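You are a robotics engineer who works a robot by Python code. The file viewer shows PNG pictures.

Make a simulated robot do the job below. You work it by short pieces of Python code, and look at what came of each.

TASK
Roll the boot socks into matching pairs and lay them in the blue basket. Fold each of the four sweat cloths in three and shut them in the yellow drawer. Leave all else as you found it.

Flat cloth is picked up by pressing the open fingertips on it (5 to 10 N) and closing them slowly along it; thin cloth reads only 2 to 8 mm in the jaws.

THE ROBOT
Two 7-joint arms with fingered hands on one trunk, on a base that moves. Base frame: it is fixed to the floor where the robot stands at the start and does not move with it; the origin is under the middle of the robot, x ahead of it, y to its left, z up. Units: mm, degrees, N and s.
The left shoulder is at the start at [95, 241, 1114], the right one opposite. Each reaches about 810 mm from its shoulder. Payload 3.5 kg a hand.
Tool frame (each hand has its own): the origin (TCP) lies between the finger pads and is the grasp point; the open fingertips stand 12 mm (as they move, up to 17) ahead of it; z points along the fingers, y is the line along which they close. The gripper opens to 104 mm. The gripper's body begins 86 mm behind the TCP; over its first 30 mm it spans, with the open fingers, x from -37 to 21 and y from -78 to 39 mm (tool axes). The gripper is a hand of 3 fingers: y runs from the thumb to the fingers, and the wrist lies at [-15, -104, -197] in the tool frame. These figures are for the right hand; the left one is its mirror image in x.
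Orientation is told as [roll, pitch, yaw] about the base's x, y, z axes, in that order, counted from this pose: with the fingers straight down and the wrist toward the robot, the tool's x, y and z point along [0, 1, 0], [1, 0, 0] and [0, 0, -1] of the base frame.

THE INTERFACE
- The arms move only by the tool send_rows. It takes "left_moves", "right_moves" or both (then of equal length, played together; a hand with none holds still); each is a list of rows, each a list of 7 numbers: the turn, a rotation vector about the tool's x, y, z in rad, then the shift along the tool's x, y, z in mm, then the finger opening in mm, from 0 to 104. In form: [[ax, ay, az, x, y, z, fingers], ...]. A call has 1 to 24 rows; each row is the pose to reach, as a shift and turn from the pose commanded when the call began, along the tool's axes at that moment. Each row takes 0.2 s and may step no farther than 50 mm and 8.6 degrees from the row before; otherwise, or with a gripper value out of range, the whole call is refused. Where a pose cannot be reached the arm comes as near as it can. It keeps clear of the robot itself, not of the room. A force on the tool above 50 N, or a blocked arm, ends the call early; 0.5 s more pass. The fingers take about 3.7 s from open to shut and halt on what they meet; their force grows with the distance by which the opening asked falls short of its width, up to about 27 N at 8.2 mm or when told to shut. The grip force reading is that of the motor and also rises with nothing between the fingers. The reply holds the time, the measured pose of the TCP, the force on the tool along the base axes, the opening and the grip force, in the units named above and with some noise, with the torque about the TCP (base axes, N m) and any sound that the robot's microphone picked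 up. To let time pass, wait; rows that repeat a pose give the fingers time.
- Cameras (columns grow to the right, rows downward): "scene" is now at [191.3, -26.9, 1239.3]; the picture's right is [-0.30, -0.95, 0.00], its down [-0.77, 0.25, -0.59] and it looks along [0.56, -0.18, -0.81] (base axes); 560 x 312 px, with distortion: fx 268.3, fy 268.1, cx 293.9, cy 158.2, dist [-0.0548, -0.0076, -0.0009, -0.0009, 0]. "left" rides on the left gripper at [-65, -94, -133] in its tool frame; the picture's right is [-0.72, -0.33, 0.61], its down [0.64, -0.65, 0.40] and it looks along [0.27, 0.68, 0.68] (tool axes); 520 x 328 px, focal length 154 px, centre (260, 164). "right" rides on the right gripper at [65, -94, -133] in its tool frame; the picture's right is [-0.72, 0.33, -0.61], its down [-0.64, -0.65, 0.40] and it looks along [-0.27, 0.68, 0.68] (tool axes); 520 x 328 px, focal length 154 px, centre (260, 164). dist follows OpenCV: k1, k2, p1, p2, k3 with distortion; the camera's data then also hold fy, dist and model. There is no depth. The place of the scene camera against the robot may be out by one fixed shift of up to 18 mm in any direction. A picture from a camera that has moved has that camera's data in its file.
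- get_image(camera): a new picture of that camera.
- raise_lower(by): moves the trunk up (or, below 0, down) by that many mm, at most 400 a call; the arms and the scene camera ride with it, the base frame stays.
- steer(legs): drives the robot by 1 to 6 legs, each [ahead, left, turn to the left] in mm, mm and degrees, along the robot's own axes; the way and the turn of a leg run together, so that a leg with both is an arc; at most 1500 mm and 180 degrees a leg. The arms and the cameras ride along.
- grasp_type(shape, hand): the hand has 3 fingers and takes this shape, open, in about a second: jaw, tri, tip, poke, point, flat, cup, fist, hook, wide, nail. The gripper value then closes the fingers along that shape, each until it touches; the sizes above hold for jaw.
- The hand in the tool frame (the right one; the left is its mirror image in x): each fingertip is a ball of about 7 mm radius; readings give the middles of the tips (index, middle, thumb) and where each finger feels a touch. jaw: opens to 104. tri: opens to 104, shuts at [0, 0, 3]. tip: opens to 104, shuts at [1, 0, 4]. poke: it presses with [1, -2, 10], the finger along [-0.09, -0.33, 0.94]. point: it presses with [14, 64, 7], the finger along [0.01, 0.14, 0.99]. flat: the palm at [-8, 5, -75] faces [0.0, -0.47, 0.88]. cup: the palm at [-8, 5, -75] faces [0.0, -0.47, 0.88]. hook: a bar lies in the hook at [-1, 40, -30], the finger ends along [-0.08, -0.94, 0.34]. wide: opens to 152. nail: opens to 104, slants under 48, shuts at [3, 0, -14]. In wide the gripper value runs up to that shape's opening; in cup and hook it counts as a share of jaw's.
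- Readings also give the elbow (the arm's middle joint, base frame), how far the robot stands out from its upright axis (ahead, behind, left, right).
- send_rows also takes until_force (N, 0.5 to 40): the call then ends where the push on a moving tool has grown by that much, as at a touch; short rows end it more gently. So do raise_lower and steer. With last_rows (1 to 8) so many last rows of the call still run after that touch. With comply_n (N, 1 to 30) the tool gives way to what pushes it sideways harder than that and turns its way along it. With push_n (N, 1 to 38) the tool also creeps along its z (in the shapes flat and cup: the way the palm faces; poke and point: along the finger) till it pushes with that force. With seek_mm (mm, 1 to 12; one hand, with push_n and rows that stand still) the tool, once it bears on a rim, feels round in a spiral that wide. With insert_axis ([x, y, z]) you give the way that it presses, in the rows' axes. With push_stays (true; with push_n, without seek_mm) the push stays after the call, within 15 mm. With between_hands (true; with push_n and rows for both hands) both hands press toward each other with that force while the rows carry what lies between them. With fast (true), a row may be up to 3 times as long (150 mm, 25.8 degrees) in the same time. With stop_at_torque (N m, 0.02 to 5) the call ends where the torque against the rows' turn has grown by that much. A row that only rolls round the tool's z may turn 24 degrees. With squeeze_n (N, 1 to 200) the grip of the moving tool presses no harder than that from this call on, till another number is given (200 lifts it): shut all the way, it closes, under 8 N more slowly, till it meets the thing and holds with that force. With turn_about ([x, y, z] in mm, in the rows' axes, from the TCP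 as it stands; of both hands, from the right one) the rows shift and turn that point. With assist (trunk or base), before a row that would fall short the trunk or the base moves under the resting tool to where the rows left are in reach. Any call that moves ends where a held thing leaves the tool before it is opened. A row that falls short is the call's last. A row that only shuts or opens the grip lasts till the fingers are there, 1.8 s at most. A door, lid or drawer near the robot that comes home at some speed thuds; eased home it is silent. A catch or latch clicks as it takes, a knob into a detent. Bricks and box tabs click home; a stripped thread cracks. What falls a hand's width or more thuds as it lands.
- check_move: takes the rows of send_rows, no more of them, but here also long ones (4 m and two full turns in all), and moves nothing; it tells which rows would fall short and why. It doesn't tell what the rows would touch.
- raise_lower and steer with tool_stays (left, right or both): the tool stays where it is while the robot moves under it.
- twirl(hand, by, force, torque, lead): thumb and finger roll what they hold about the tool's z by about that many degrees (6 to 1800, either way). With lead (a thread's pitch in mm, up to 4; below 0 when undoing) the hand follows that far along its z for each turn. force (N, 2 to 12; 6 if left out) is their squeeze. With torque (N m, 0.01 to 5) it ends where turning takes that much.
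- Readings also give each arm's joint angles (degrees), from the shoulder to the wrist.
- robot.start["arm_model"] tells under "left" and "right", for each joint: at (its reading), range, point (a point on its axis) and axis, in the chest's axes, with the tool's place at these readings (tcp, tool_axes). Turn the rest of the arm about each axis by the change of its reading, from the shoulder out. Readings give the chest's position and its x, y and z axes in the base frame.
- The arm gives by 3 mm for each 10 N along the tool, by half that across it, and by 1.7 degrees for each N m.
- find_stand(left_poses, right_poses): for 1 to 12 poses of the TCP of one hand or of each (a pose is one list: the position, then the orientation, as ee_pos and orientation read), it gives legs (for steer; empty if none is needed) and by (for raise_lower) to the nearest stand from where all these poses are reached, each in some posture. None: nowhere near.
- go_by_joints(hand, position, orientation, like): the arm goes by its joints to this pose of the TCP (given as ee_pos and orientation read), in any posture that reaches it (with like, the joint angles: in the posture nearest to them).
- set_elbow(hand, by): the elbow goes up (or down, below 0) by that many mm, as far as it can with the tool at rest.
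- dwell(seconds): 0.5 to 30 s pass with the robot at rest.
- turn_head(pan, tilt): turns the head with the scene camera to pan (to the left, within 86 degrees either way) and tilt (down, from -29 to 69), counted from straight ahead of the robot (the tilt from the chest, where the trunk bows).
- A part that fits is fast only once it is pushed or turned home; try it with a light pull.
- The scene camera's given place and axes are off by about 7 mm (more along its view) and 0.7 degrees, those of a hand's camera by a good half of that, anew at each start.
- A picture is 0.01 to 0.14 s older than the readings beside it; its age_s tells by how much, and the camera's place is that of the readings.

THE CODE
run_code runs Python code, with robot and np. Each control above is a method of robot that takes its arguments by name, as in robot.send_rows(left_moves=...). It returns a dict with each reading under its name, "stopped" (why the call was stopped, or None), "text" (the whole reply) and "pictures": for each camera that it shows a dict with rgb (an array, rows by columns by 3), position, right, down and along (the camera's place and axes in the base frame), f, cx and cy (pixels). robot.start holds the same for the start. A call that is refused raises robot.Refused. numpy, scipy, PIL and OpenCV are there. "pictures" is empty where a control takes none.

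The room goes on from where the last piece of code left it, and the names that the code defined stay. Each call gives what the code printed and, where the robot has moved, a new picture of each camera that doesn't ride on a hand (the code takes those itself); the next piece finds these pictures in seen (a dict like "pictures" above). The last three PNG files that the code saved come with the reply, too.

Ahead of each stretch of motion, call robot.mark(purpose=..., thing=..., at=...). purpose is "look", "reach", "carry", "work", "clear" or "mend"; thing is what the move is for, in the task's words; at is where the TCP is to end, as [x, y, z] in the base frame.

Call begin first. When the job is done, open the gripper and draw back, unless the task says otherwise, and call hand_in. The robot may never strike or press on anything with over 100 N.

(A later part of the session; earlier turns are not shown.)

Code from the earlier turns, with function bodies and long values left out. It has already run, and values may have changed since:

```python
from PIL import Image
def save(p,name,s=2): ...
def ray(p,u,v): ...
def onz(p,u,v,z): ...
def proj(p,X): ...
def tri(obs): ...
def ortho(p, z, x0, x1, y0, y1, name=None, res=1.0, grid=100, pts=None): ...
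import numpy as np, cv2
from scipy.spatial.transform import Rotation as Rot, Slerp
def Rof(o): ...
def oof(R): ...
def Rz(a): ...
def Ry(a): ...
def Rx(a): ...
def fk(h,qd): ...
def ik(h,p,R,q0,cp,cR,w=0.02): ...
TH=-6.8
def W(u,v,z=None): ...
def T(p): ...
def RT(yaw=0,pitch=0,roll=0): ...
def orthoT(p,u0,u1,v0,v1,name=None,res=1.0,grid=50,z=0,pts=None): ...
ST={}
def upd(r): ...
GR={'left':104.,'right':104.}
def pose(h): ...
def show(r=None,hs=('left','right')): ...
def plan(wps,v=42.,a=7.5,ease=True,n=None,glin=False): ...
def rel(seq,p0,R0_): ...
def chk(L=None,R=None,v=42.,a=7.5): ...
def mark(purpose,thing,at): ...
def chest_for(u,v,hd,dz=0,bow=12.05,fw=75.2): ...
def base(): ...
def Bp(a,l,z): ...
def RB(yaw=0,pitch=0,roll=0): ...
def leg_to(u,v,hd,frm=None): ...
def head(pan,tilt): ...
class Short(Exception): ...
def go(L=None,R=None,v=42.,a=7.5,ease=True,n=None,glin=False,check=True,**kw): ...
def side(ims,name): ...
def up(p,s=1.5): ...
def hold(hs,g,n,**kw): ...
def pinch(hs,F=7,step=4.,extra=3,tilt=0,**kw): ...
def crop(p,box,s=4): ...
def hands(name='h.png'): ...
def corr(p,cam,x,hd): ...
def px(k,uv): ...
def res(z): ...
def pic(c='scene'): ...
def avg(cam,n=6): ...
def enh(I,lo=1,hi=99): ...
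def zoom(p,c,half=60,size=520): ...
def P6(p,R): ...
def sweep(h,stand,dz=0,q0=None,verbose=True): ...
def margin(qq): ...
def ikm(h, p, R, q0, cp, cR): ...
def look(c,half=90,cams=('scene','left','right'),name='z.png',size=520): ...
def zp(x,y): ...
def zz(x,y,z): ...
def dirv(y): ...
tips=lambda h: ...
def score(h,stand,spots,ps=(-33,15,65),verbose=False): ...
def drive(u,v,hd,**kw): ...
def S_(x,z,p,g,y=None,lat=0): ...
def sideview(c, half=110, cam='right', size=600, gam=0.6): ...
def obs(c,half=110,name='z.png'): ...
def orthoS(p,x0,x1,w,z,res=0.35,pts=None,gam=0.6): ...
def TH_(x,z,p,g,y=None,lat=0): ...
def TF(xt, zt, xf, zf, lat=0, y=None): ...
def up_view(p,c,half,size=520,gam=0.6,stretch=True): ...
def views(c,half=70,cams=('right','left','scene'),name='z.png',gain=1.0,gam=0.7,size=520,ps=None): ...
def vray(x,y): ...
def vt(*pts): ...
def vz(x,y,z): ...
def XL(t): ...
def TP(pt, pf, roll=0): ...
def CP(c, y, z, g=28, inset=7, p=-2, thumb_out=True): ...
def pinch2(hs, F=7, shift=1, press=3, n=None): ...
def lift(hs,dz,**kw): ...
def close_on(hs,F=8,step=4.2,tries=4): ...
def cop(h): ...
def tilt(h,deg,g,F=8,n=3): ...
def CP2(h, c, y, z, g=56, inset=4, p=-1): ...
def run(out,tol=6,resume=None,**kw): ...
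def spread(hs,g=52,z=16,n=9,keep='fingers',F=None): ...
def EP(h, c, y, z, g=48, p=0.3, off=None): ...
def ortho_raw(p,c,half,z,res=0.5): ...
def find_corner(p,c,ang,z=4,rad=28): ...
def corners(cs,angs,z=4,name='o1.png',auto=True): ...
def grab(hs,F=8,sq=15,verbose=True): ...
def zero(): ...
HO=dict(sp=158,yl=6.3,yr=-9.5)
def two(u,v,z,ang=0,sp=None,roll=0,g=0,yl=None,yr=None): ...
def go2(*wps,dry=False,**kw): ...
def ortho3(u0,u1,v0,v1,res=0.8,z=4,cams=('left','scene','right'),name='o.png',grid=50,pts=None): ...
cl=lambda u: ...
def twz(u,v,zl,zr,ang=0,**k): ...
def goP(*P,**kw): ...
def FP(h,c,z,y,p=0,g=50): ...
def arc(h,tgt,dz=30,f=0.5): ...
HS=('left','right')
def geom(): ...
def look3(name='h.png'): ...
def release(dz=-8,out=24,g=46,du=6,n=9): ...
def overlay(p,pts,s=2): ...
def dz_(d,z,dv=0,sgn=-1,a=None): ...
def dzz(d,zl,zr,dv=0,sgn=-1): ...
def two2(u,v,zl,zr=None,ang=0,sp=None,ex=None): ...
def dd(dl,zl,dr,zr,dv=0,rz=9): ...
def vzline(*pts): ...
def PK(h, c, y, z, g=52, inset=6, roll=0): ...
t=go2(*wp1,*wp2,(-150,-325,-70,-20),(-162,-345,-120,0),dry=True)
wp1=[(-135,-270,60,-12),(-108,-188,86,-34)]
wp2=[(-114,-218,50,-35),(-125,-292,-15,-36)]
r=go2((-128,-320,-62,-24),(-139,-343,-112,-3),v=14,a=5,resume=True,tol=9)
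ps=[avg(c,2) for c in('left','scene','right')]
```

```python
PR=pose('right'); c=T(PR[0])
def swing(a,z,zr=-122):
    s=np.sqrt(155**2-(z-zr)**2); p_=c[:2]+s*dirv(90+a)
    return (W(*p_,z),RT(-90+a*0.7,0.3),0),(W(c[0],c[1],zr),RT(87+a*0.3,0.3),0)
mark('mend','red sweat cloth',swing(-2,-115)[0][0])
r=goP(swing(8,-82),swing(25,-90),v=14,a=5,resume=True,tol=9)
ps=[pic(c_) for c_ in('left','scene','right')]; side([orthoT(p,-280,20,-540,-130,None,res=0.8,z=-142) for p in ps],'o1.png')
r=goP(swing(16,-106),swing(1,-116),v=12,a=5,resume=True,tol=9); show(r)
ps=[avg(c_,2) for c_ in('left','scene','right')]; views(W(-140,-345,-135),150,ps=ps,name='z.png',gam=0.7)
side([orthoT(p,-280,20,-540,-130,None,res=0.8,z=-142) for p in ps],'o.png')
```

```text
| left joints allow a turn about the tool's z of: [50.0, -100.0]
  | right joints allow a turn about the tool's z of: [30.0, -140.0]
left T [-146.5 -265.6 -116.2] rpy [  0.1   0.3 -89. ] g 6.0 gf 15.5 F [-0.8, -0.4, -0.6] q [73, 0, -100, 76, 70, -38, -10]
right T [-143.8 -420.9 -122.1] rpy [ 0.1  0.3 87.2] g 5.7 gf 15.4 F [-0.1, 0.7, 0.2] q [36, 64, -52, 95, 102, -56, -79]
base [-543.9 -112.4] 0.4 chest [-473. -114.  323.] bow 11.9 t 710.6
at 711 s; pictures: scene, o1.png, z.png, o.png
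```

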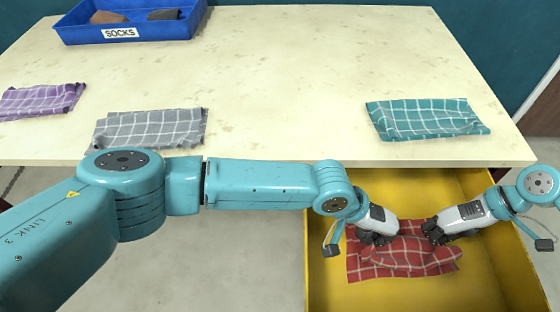

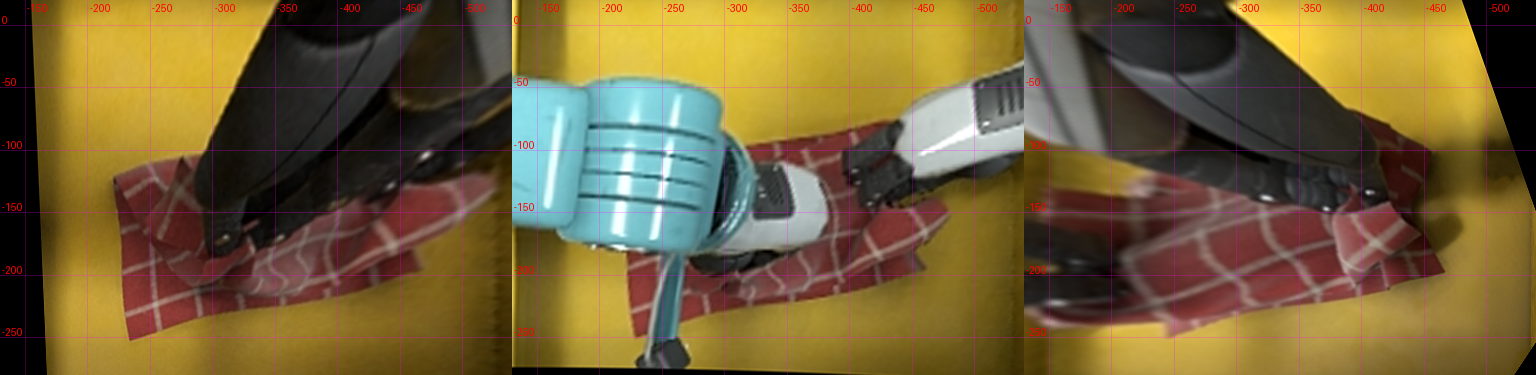

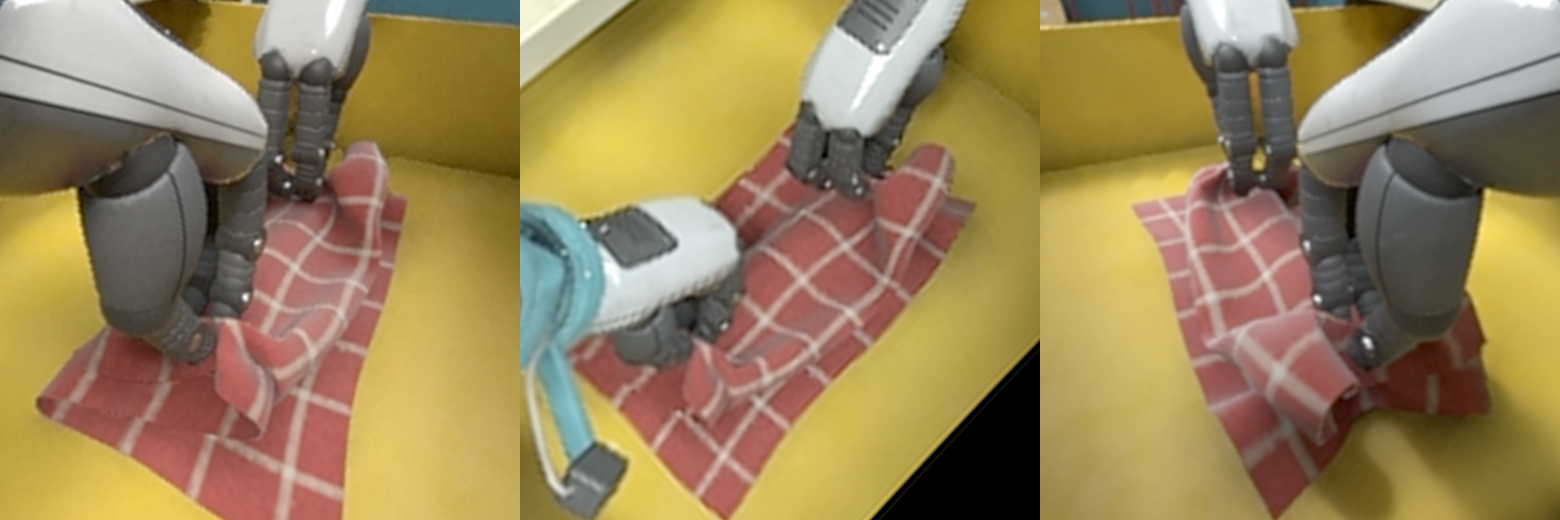

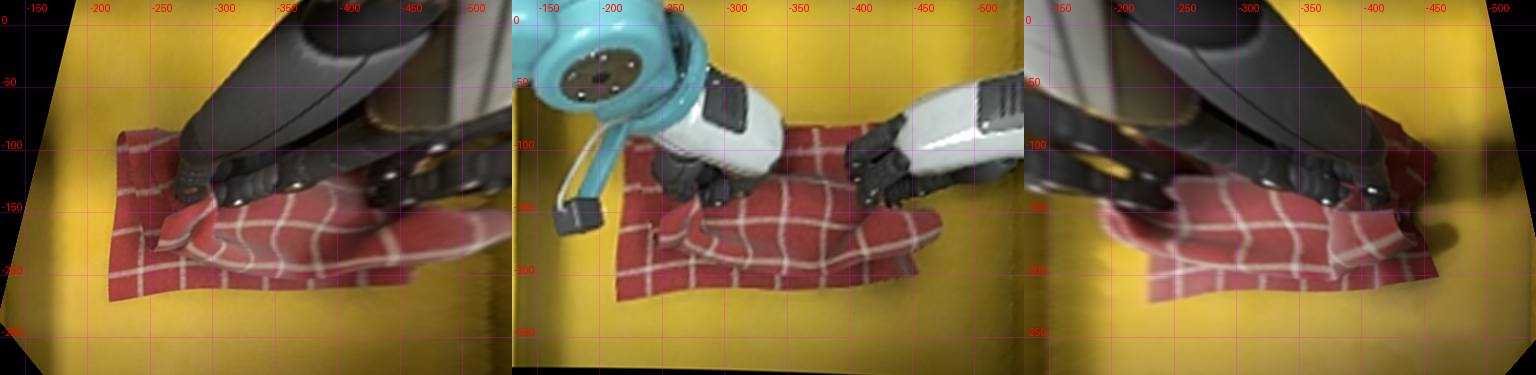

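```python
mark('carry','red sweat cloth',W(-82,-416,-122))
sh=Rz(TH)@np.array([62,6,0.])
r=go(L=[(pose('left')[0]+sh+[0,0,-3],pose('left')[1],0)],R=[(pose('right')[0]+sh,pose('right')[1],0)],v=12,resume=True,tol=9)
mark('clear','red sweat cloth',W(-100,-440,20))
def let_go(ol=28,orr=24,g=50,dz=0,n=10):
    W_={}
    for h,out in(('left',ol),('right',orr)):
        P_,R_=pose(h); d=R_[:,1].copy(); d[2]=0; d/=np.linalg.norm(d)
        W_[h[0].upper()]=[(P_-d*out+[0,0,dz],R_,g)]
    return go(**W_,n=n,ease=False,glin=True,resume=True,check=False)
r=let_go(30,24,50,1); show(r)
a,b=T(pose('left')[0]),T(pose('right')[0])
r=go(L=[(W(a[0]-3,a[1]+2,-85),pose('left')[1],50),(W(-130,-215,30),RT(-90,0),50)],R=[(W(b[0]-3,b[1],-85),pose('right')[1],50),(W(-130,-455,30),RT(80,0),50)],v=26,resume=True)
ps=[avg(c_,3) for c_ in('left','scene','right')]; views(W(-85,-340,-140),150,ps=ps,name='z.png',gam=0.7)
side([orthoT(p,-220,60,-540,-130,None,res=0.8,z=-142) for p in ps],'o.png')
```

```text
| left joints allow a turn about the tool's z of: [40.0, -110.0]
  | right joints allow a turn about the tool's z of: [40.0, -120.0]
left T [ -85.1 -229.5 -118.4] rpy [  0.1   0.3 -89. ] g 48.3 gf 0.1 F [-0.2, -0.4, 0.2] q [71, 2, -92, 66, 81, -42, -31]
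right T [ -83.4 -438.7 -121.2] rpy [ 0.1  0.3 87.2] g 47.7 gf 0.1 F [-0.3, 0.4, 0.0] q [46, 56, -52, 78, 103, -65, -86]
base [-543.9 -112.4] 0.4 chest [-473. -114.  323.] bow 11.9 t 714.7
at 717 s; pictures: scene, z.png, o.png
```

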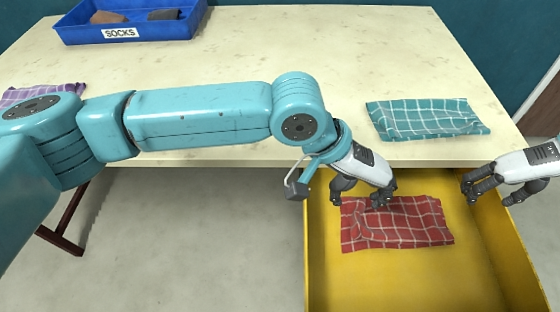

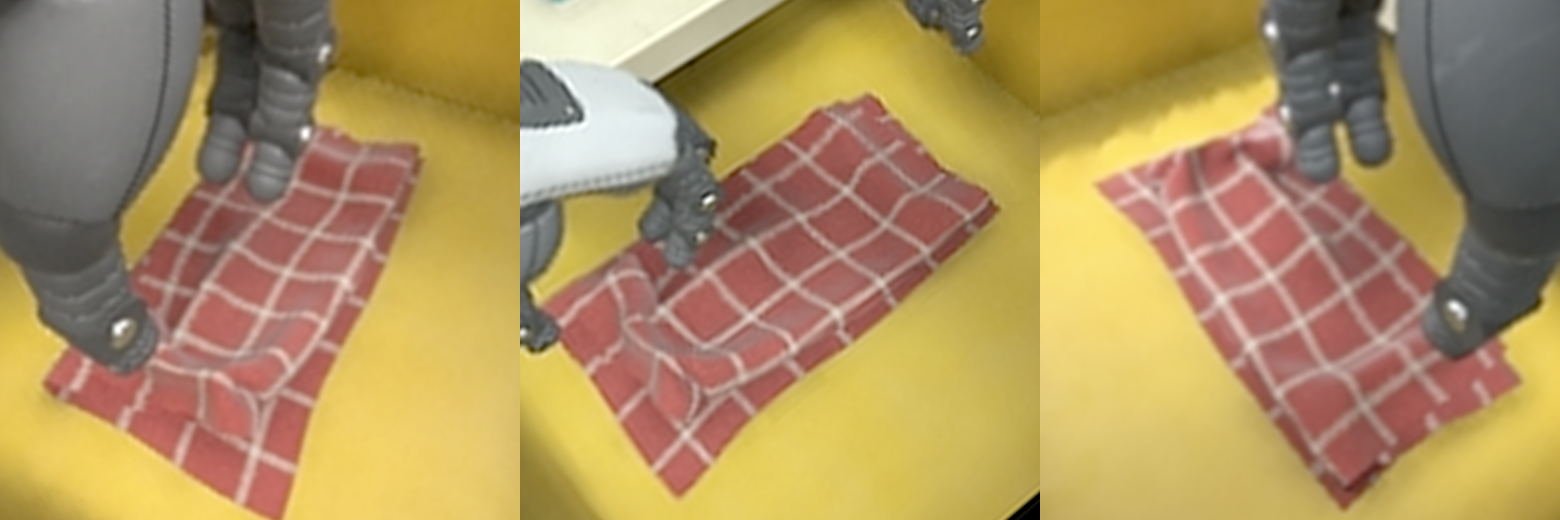

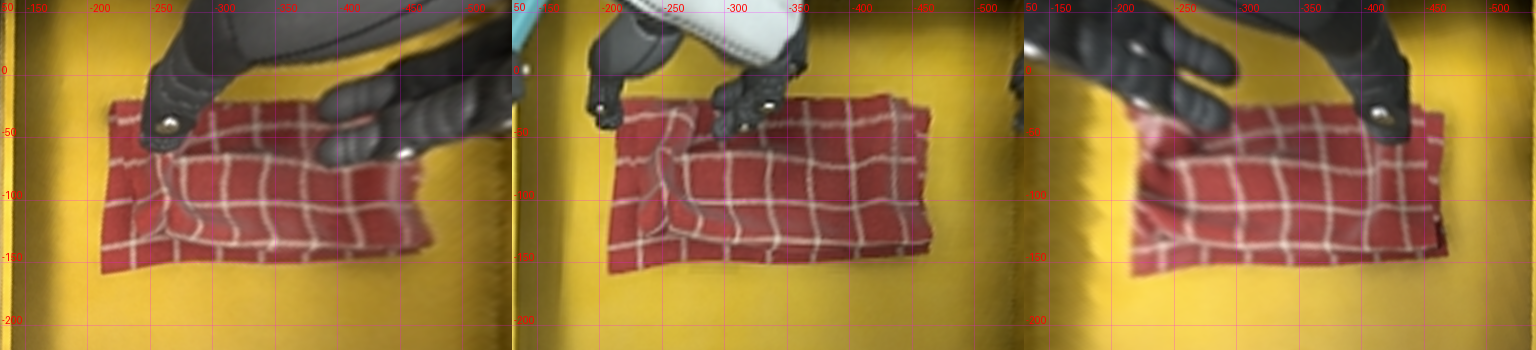

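```python
ps=[avg(c_,3) for c_ in('left','right')]
views(W(-450,-112,-100),230,ps=ps,name='z.png',size=760,gam=0.9)
```

```text
at 717 s; pictures: z.png
```

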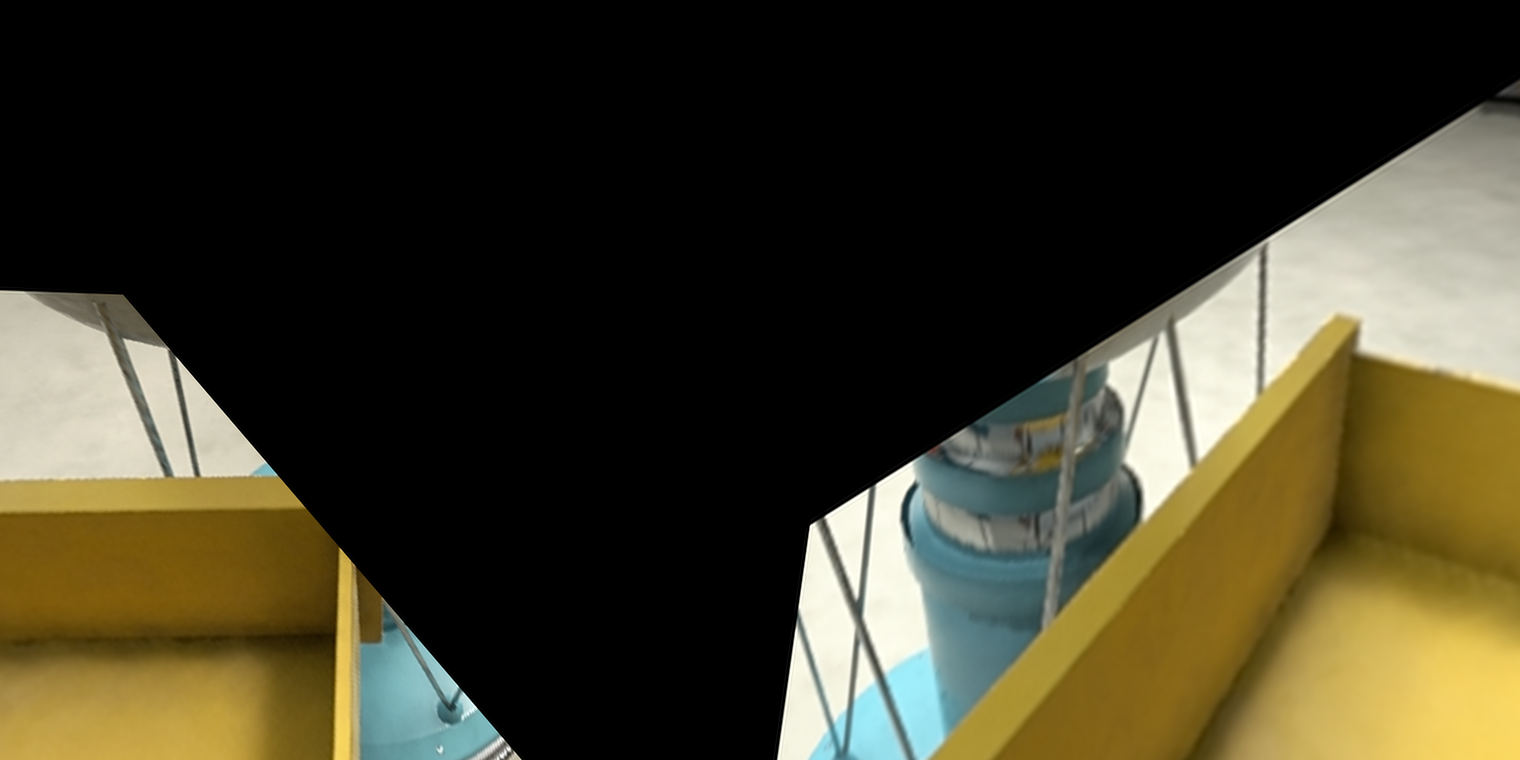

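```python
pl,pr=PK('left',(95,-284),-86,65,g=60,inset=0,roll=10),PK('right',(110,-541),94,65,g=60,inset=0,roll=10)
print(pl[1][:,2],pr[1][:,2])
mark('reach','teal sweat cloth',pr[0])
r=upd(robot.steer(legs=[leg_to(-562,-345,0)])); show(r)
```

```text
[ 0.2 -0.  -1. ] [ 0.2 -0.  -1. ]
left T [-149.6 -452.5   29.9] rpy [ -0.1   0.2 -90.9] g 49.8 gf 0.0 F [-0.8, -0.4, -0.2] q [85, 12, -88, 98, 78, -54, -7]
right T [-152.4 -692.3   30.1] rpy [ 0.1  0.  79.7] g 48.0 gf 0.1 F [-0.1, 0.0, 0.1] q [44, 80, -44, 107, 113, -64, -66]
base [-565.7 -347.8] -0.1 chest [-492. -348.  323.] bow 11.9 t 718.8
at 719 s; pictures: scene
```

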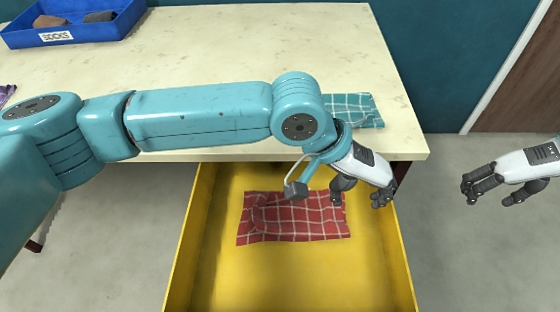

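```python
lo=[PK('left',(95,-284),-86,13,g=60,inset=0,roll=10)],[PK('right',(110,-541),94,13,g=60,inset=0,roll=10)]
print(chk(L=[pl]+lo[0],R=[pr]+lo[1])[:300])
r=go(L=arc('left',pl,25),R=arc('right',pr,25),v=34); show(r)
ps=ortho3(0,210,-590,-240,res=0.65,z=8,grid=25)
views(W(95,-290,10),45,ps=[ps[0]],name='z1.png'); A=Image.open('z1.png'); views(W(110,-535,10),45,ps=[ps[2]],name='z1.png'); side([A,Image.open('z1.png')],'z1.png')
```

```text
every row is in reach
left fingertips at the last pose, as now bent (base frame): [[649.0, -363.0, 805.0], [666.0, -363.0, 808.0], [658.0, -298.0, 807.0]]
right fingertips at the last pose, as now bent (base frame): [[640.0, -480.0, 805.0], [657.0, -481.0, 808.0], [644.0, -545.0, 807.0]]
  | left joints allow a turn about the tool's z of: [10.0, -150.0]
  | right joints allow a turn about the tool's z of: [190.0, 0.0]
left T [  97.7 -321.1   65.3] rpy [ 10.    0.2 -86.1] g 58.2 gf 0.0 F [-1.7, -0.7, 0.5] q [90, 10, -74, 46, 97, -63, -61]
right T [ 107.3 -502.7   64.4] rpy [-10.    0.4  93.7] g 59.1 gf 0.0 F [-0.2, 0.6, -0.5] q [86, 14, -52, 34, 88, -81, -86]
base [-565.7 -348.3] -0.1 chest [-492. -349.  324.] bow 11.9 t 722.1
Traceback (most recent call last):
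  File "code195", line 5, in <module>
    views(W(95,-290,10),45,ps=[ps[0]],name='z1.png'); A=Image.open('z1.png'); views(W(110,-535,10),45,ps=[ps[2]],name='z1.png'); side([A,Image.open('z1.png')],'z1.png')
                                                                                                                                 ~~~~^^^^^^^^^^^^^^^^^^^^^^^^^^^^^^^^^^^
  File "code8", line 12, in side
    for i in ims: I.paste(i,(x,0));x+=i.width
                  ~~~~~~~^^^^^^^^^
OSError: broken data stream when reading image file
at 722 s; pictures: scene, o.png, z1.png
```

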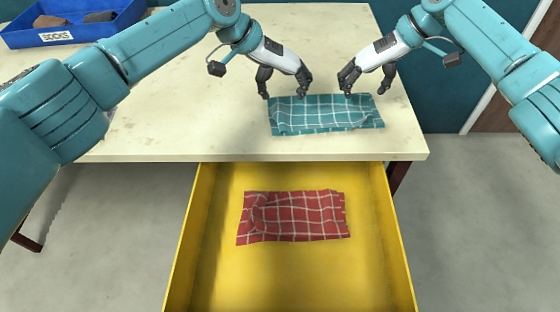

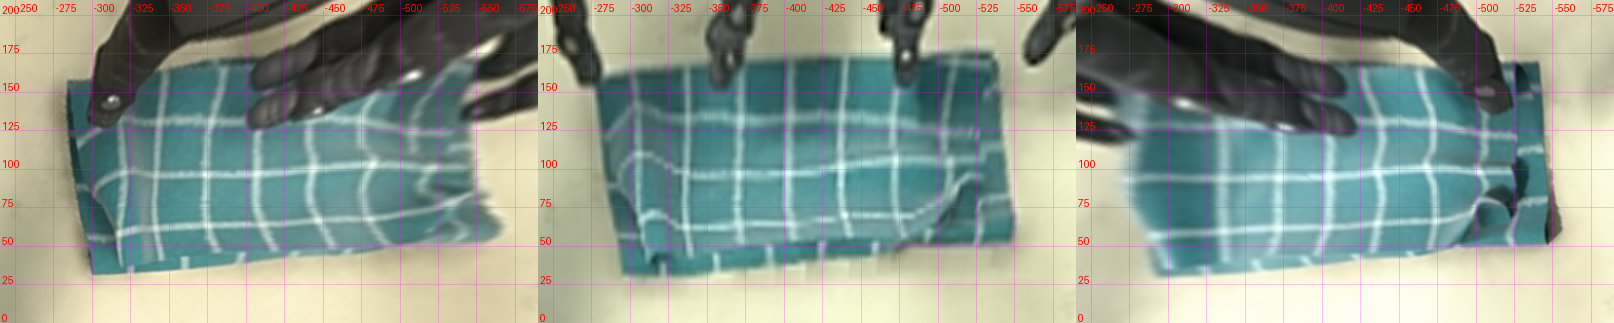

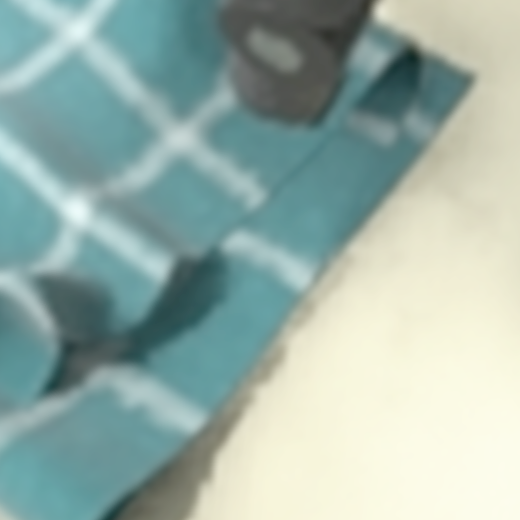

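```python
def grab2(hs,F=7,sq=15,shift=12):
    g0={h:GR[h] for h in hs}; r=hold(hs,g0,4,push_n=F)
    print({h:(cop(h),T(pose(h)[0])[2].round(1)) for h in hs},[(k,r[k]) for k in r if 'touch' in k])
    for k in range(5):
        g={h:ST[h+'_gripper_width'] if k else g0[h] for h in hs}
        n=max(1,int(np.ceil(max(g.values())/4.5)))
        args={h+'_moves':[[0,0,0,0,float(shift*max(0,g[h]-12)/(g0[h]-12)*min(1,(i+1)/max(1,n-2))),0,float(max(0,g[h]*(1-(i+1)/n)))] for i in range(n+1)] for h in hs}
        r=upd(robot.send_rows(**args,push_n=F,squeeze_n=sq))
        if not r['stopped']: break
        print('  (',r['stopped'][:60],[ST[h+'_gripper_width'] for h in hs],')')
        if 'held thing' not in r['stopped']: break
    for h in hs: GR[h]=0.
    return r
pl,pr=PK('left',(97,-288),-86,20,g=58,inset=1,roll=10),PK('right',(110,-542),94,20,g=58,inset=1,roll=10)
r=go(L=[(pl[0]+[0,0,14],pl[1],58),pl],R=[(pr[0]+[0,0,14],pr[1],58),pr],v=[16,7],ease=False); zero()
hands('h0.png')
mark('work','teal sweat cloth',pr[0])
r=grab2(HS,shift=10); show(r)
m,ang,sp,a1,a2,ten=geom(); print(m,ang,sp,a1,a2,ten)
HO.update(sp=sp-3,yl=0,yr=0)
r=go2((m[0]-6,m[1],42,ang,None,-8),v=10,resume=True,tol=9); show(r); print(geom())
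ps=[avg(c,4) for c in('left','scene','right')]
views(W(85,-315,25),70,ps=ps,name='z1.png',gam=0.8); views(W(100,-510,25),70,ps=ps,name='z2.png',gam=0.8)
```

```text
{'left': ((np.float64(48.2), np.float64(-4.8), array([-0.3, -0.9, -6.6])), np.float64(16.4)), 'right': ((np.float64(28.8), np.float64(-3.7), array([ 0.5, -0.3, -7.2])), np.float64(17.2))} []
  | left_mean force: [-1.35, -2.24, 6.89]
  | right_mean force: [-0.58, 3.62, 7.27]
  | left joints allow a turn about the tool's z of: [0.0, -140.0]
  | right joints allow a turn about the tool's z of: [180.0, 0.0]
left T [ 100.8 -338.1   15.7] rpy [ 10.1  -0.2 -86.1] g 11.4 gf 14.9 F [-2.5, -1.7, 7.9] q [86, 3, -72, 34, 97, -60, -69]
right T [ 108.1 -491.    16.2] rpy [-10.3  -0.2  94.2] g 10.8 gf 14.7 F [0.4, 3.6, 6.3] q [85, 8, -50, 21, 88, -77, -96]
base [-563.7 -348.2] -0.4 chest [-494. -348.  324.] bow 11.8 t 730.0
[ 104.5 -414.5   16. ] 2.714383220025141 152.98879043903847 1.1856167799748505 1.485616779974876 2.1
  | left joints allow a turn about the tool's z of: [0.0, -140.0]
  | right joints allow a turn about the tool's z of: [180.0, 0.0]
left T [  95.6 -338.2   36.6] rpy [  7.7   0.7 -86.8] g 7.5 gf 15.0 F [-1.0, -0.5, -0.6] q [88, 3, -72, 34, 97, -64, -67]
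right T [ 101.8 -492.7   36.8] rpy [-7.7  0.8 92.5] g 8.7 gf 15.0 F [-0.5, 1.0, -0.3] q [84, 12, -51, 30, 86, -80, -86]
base [-563.7 -348.3] -0.4 chest [-492. -349.  324.] bow 11.9 t 731.4
(array([  98.7, -415.4,   36.7]), np.float64(2.27629413435254), np.float64(154.68186706915583), np.float64(0.923705865647463), np.float64(0.2237058656474602), 0.2)
at 731 s; pictures: scene, h0.png, z1.png, z2.png
```

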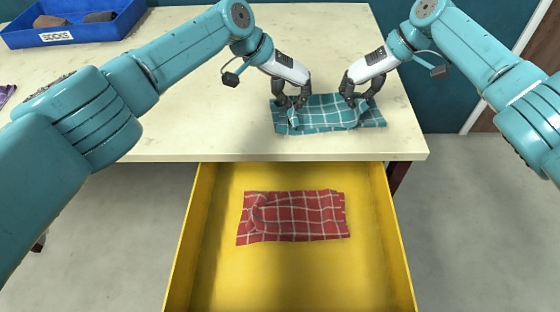

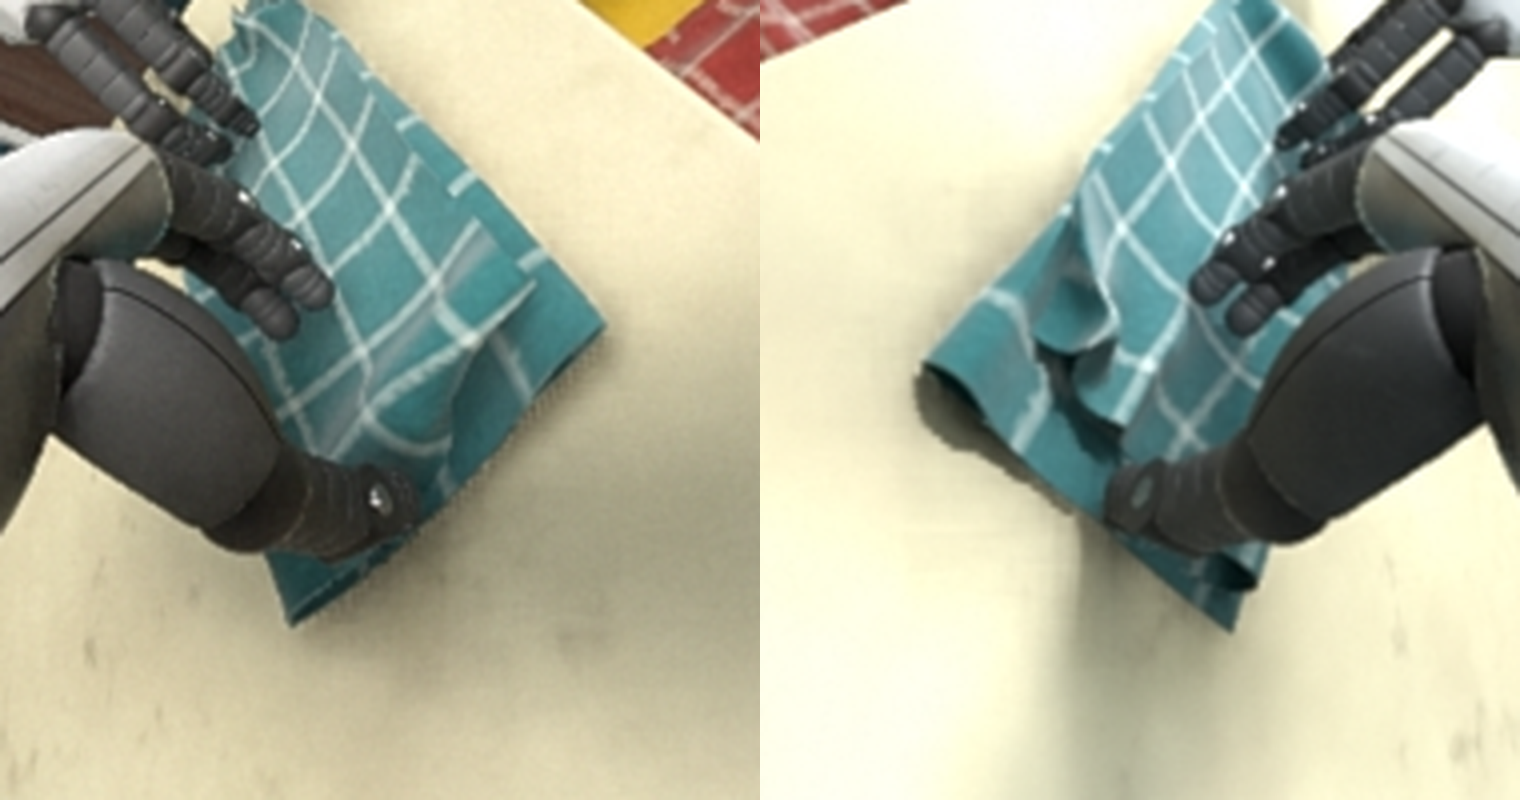

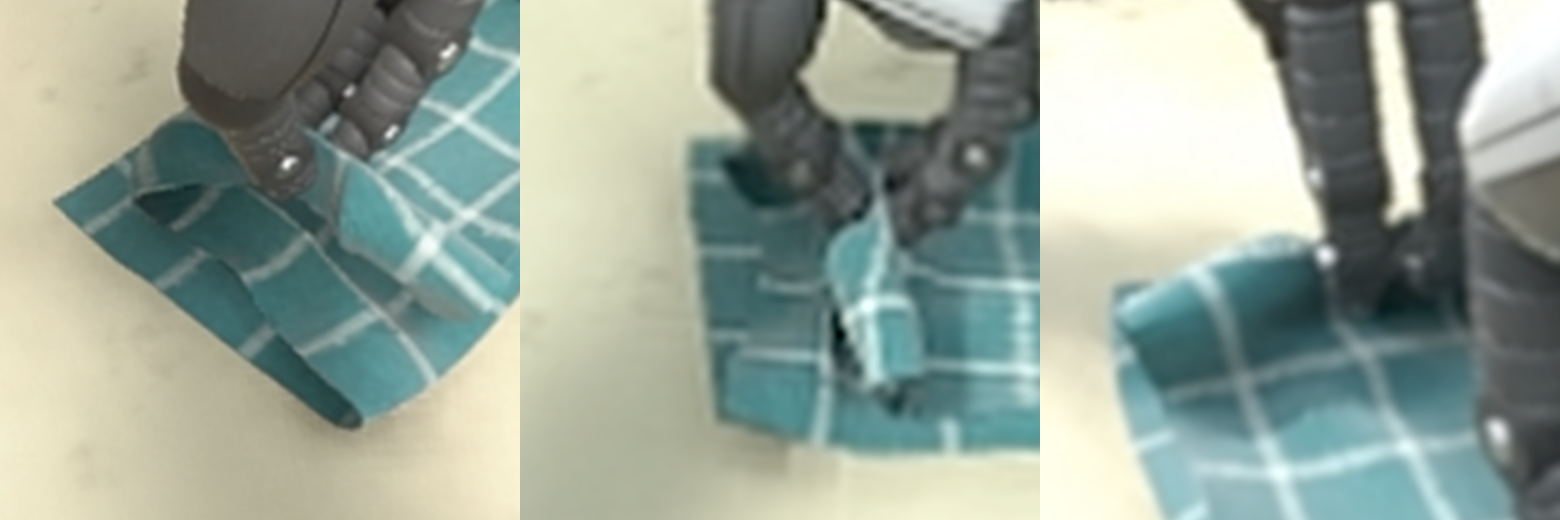

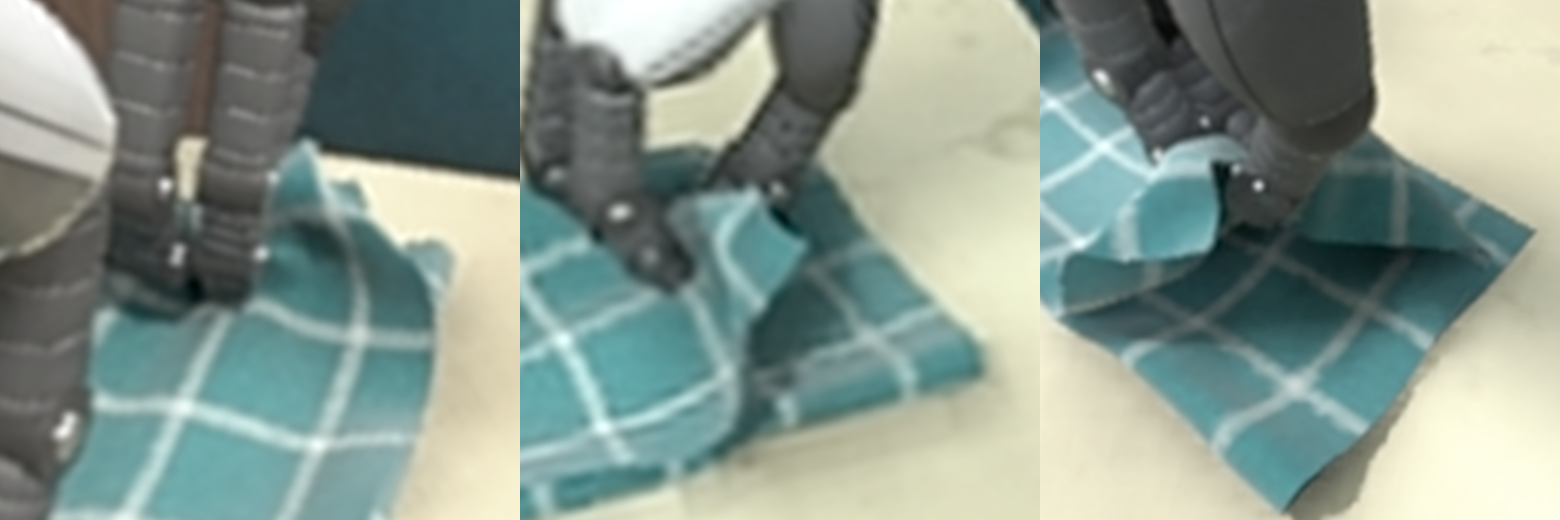

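```python
mark('mend','teal sweat cloth',W(50,-480,60))
r=go2((m[0]-2,m[1],36,ang,None,-8),n=1,ease=False,resume=True,tol=9)
r=let_go(32,32,40,0,n=8)
L=[(W(80,-310,70),RT(-70,0,4),36),(W(45,-340,62),RT(0,-1.5),36)]; R=[(W(90,-520,70),RT(75,0,-4),36),(W(55,-485,62),RT(6,-1.5),36)]
r=go(L=L,R=R,v=26,resume=True); show(r)
ps=ortho3(-20,210,-590,-240,res=0.65,z=8,grid=25)
views(W(50,-415,10),110,ps=ps,name='z.png',gam=0.8)
```

```text
| left joints allow a turn about the tool's z of: [110.0, -70.0]
  | right joints allow a turn about the tool's z of: [110.0, -100.0]
left T [  45.2 -340.3   62.2] rpy [-0.6 -1.8 -0.1] g 36.9 gf 0.1 F [-0.6, 0.7, 0.5] q [88, 13, -83, 86, 39, -80, 74]
right T [  55.1 -485.    61.9] rpy [ 0.3 -1.7  5.8] g 36.3 gf 0.1 F [-0.4, -0.5, -0.2] q [68, 28, -54, 96, 33, -81, 45]
base [-563.7 -348.3] -0.4 chest [-492. -349.  324.] bow 11.9 t 737.2
at 737 s; pictures: scene, o.png, z.png
```

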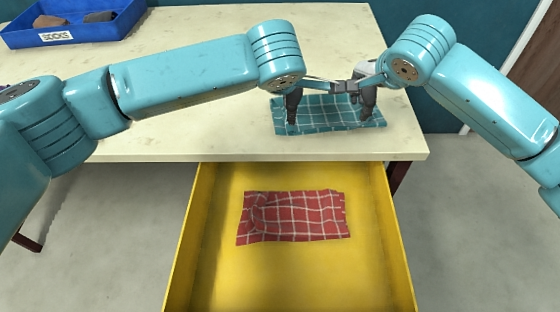

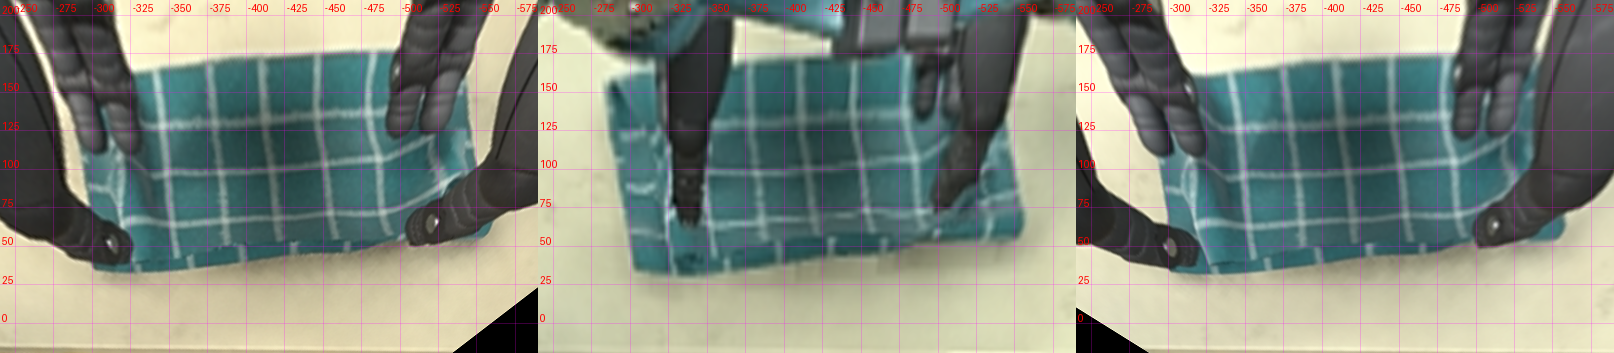

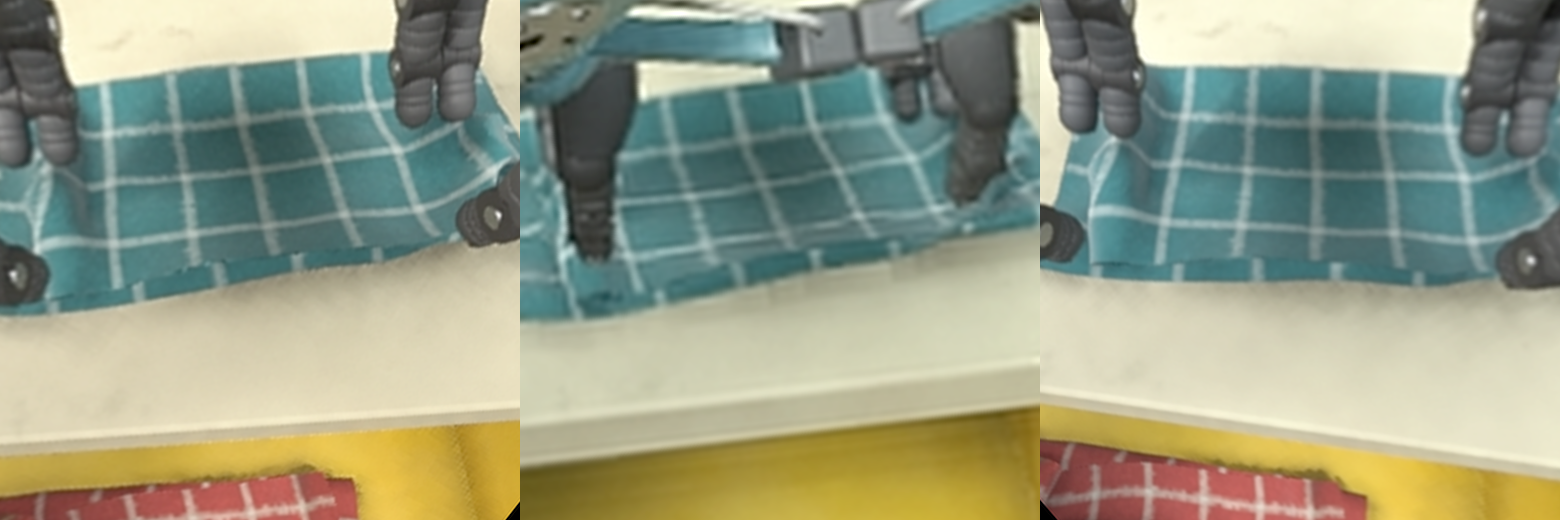

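```python
def XP(c,y,z,g=42,out=9,p=-0.9,fingers_out=False):
    # across an edge point c: thumb `out` before it (or the fingers `out` beyond it)
    R=RT(y,p); d=dirv(y); t=np.array(c,float)+(d*(out-(g/2+7)) if fingers_out else d*(g/2+8-out)); return (W(*t,z),R,g)
pl,pr=XP((34,-353),6-17,19),XP((47,-477),6+17,19)
mark('reach','teal sweat cloth',pr[0])
r=go(L=[(pl[0]+[0,0,22],pl[1],42),pl],R=[(pr[0]+[0,0,22],pr[1],42),pr],v=[14,8],a=5,ease=False); zero()
r=hold(HS,42,4,push_n=6); print({h:(cop(h),T(pose(h)[0])[2].round(1)) for h in HS},[(k,r[k]) for k in r if 'touch' in k]); show(r)
hands('h0.png')
```

```text
{'left': ((np.float64(43.9), np.float64(-5.1), array([ 1. , -0.9, -5.6])), np.float64(15.6)), 'right': ((np.float64(24.9), np.float64(-9.7), array([-0.7, -0.8, -5.5])), np.float64(15.7))} [('right_touch', [None, None, [3.9, -32.9, 11.9]])]
  | left_mean force: [-0.63, 0.65, 2.78]
  | right_mean force: [-0.44, 0.1, 2.82]
  | right_touch: [-, -, [3.9, -32.9, 11.9]]
  | left joints allow a turn about the tool's z of: [80.0, -70.0]
  | right joints allow a turn about the tool's z of: [70.0, -70.0]
left T [  53.7 -356.4   15.6] rpy [  0.2  -0.9 -11. ] g 41.7 gf 0.0 F [-1.1, 1.7, 6.1] q [85, 12, -86, 78, 40, -68, 63]
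right T [  65.9 -468.6   15.7] rpy [-0.2 -1.2 23.4] g 41.1 gf 0.0 F [-1.0, -0.5, 5.6] q [67, 27, -57, 86, 43, -66, 25]
base [-563.7 -348.3] -0.4 chest [-493. -349.  324.] bow 11.8 t 740.0
at 740 s; pictures: scene, h0.png
```

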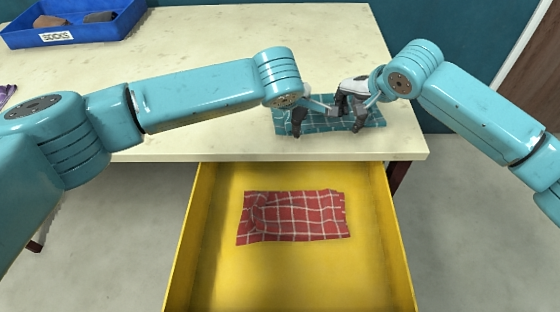

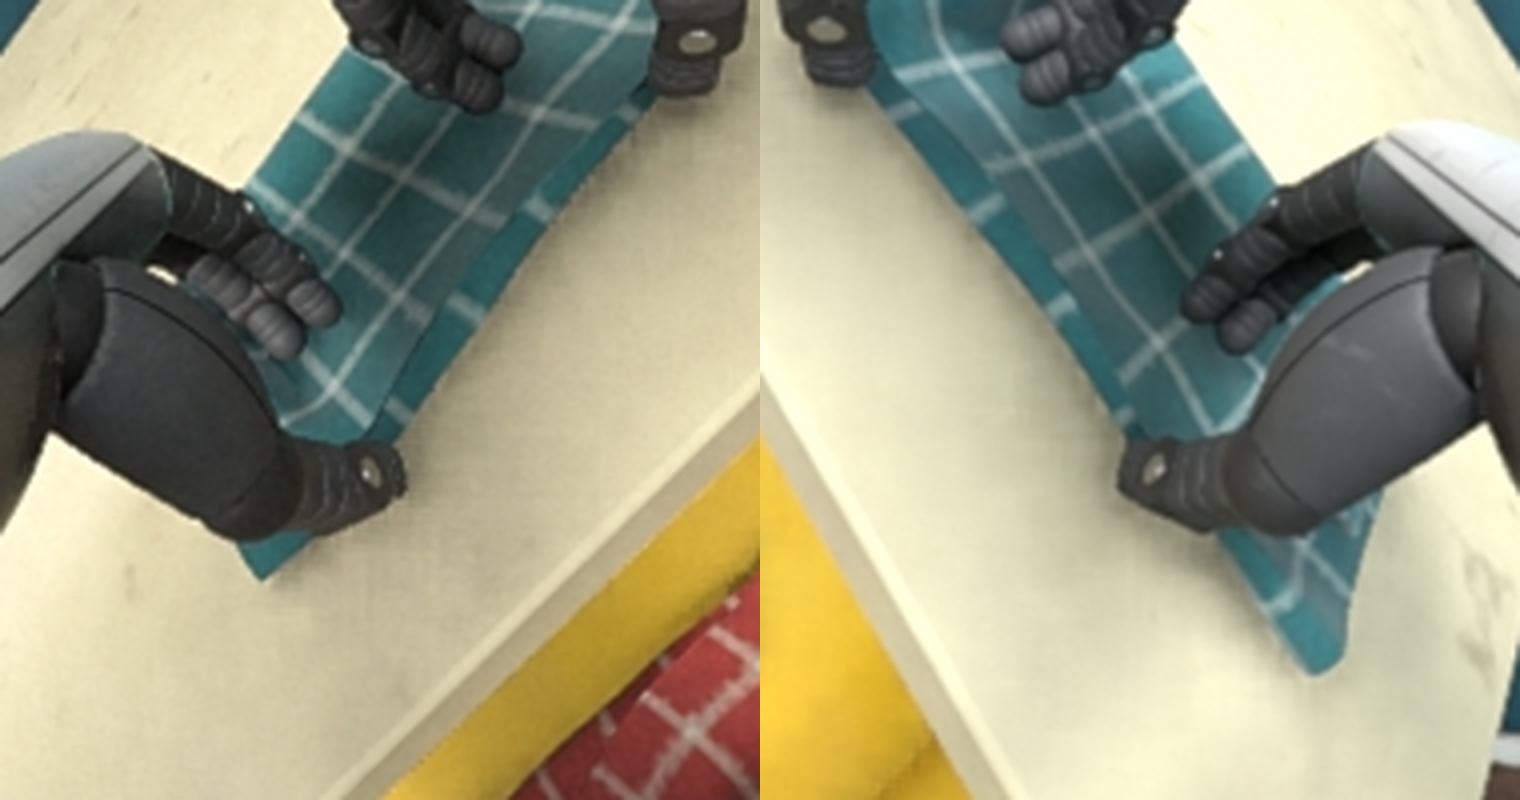

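```python
def tip_thumb(hs,degs,F=7):
    # turn about the tool's x so that the thumb goes down
    args={h+'_moves':[[-np.radians(degs[h]),0,0,0,0,0,float(GR[h])]]*3 for h in hs}
    r=upd(robot.send_rows(**args,push_n=F)); print({h:(cop(h)[0],T(pose(h)[0])[2].round(1)) for h in hs},[(k,r[k]) for k in r if 'touch' in k]); return r
def shut(hs,F=7,sq=15):
    for k in range(5):
        g={h:ST[h+'_gripper_width'] if k else GR[h] for h in hs}
        n=max(1,int(np.ceil(max(g.values())/4.5)))
        args={h+'_moves':[[0,0,0,0,0,0,float(max(0,g[h]*(1-(i+1)/n)))] for i in range(n+1)] for h in hs}
        r=upd(robot.send_rows(**args,push_n=F,squeeze_n=sq))
        if not r['stopped'] or 'held thing' not in r['stopped']: break
    for h in hs: GR[h]=0.
    return r
mark('work','teal sweat cloth',pr[0])
print((Rot.from_rotvec([-np.radians(1),0,0]).as_matrix()@[0,-29,3]))
r=tip_thumb(HS,{'left':1.4,'right':0.7}); show(r)
r=shut(HS); show(r)
r=lift(HS,45,v=10,resume=True,tol=9); show(r)
ps=[avg(c,4) for c in('left','scene','right')]
views(W(70,-415,30),120,ps=ps,name='z.png',gam=0.8); hands('h.png')
```

```text
[  0.  -28.9   3.5]
{'left': (np.float64(-8.6), np.float64(16.1)), 'right': (np.float64(12.3), np.float64(15.9))} [('left_touch', [None, None, [-3.7, -32.6, 12.2]]), ('right_touch', [None, None, [3.9, -32.8, 12.2]])]
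  | left_mean force: [-0.89, 0.87, 7.53]
  | left_touch: [-, -, [-3.7, -32.6, 12.2]]
  | right_mean force: [-1.34, 0.5, 7.2]
  | right_touch: [-, -, [3.9, -32.8, 12.2]]
  | left joints allow a turn about the tool's z of: [90.0, -70.0]
  | right joints allow a turn about the tool's z of: [80.0, -70.0]
left T [  53.2 -356.8   16.1] rpy [  0.1  -2.2 -10.9] g 39.0 gf 0.0 F [-0.8, 0.6, 8.1] q [84, 12, -86, 80, 38, -68, 65]
right T [  65.6 -468.5   15.9] rpy [-0.2 -1.7 23.4] g 41.4 gf 0.0 F [-1.7, 0.4, 7.9] q [67, 28, -57, 86, 42, -65, 25]
base [-563.7 -348.3] -0.4 chest [-493. -348.  324.] bow 11.8 t 741.1
  | left_mean force: [-0.37, -1.53, 6.78]
  | right_mean force: [0.46, 2.08, 6.88]
  | left joints allow a turn about the tool's z of: [80.0, -70.0]
  | right joints allow a turn about the tool's z of: [80.0, -70.0]
left T [  53.7 -357.9   15.5] rpy [ -0.1  -2.6 -11. ] g 6.0 gf 14.5 F [-0.5, -2.1, 7.8] q [84, 12, -86, 80, 38, -67, 65]
right T [  65.9 -467.1   15.5] rpy [ 0.  -1.8 23.5] g 7.8 gf 15.1 F [0.5, 3.4, 7.7] q [67, 28, -57, 86, 42, -65, 25]
base [-563.7 -348.2] -0.4 chest [-493. -348.  324.] bow 11.8 t 746.6
  | left joints allow a turn about the tool's z of: [90.0, -70.0]
  | right joints allow a turn about the tool's z of: [80.0, -80.0]
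left T [  53.8 -356.5   55.4] rpy [  0.2  -2.1 -10.9] g 5.4 gf 14.4 F [-0.9, -1.3, -0.7] q [88, 13, -83, 82, 41, -72, 63]
right T [  65.6 -468.6   55.6] rpy [-0.2 -1.3 23.3] g 6.9 gf 14.7 F [-0.4, 1.5, -0.2] q [70, 28, -56, 89, 45, -71, 25]
base [-563.7 -348.3] -0.4 chest [-492. -349.  323.] bow 11.9 t 748.5
at 749 s; pictures: scene, z.png, h.png
```

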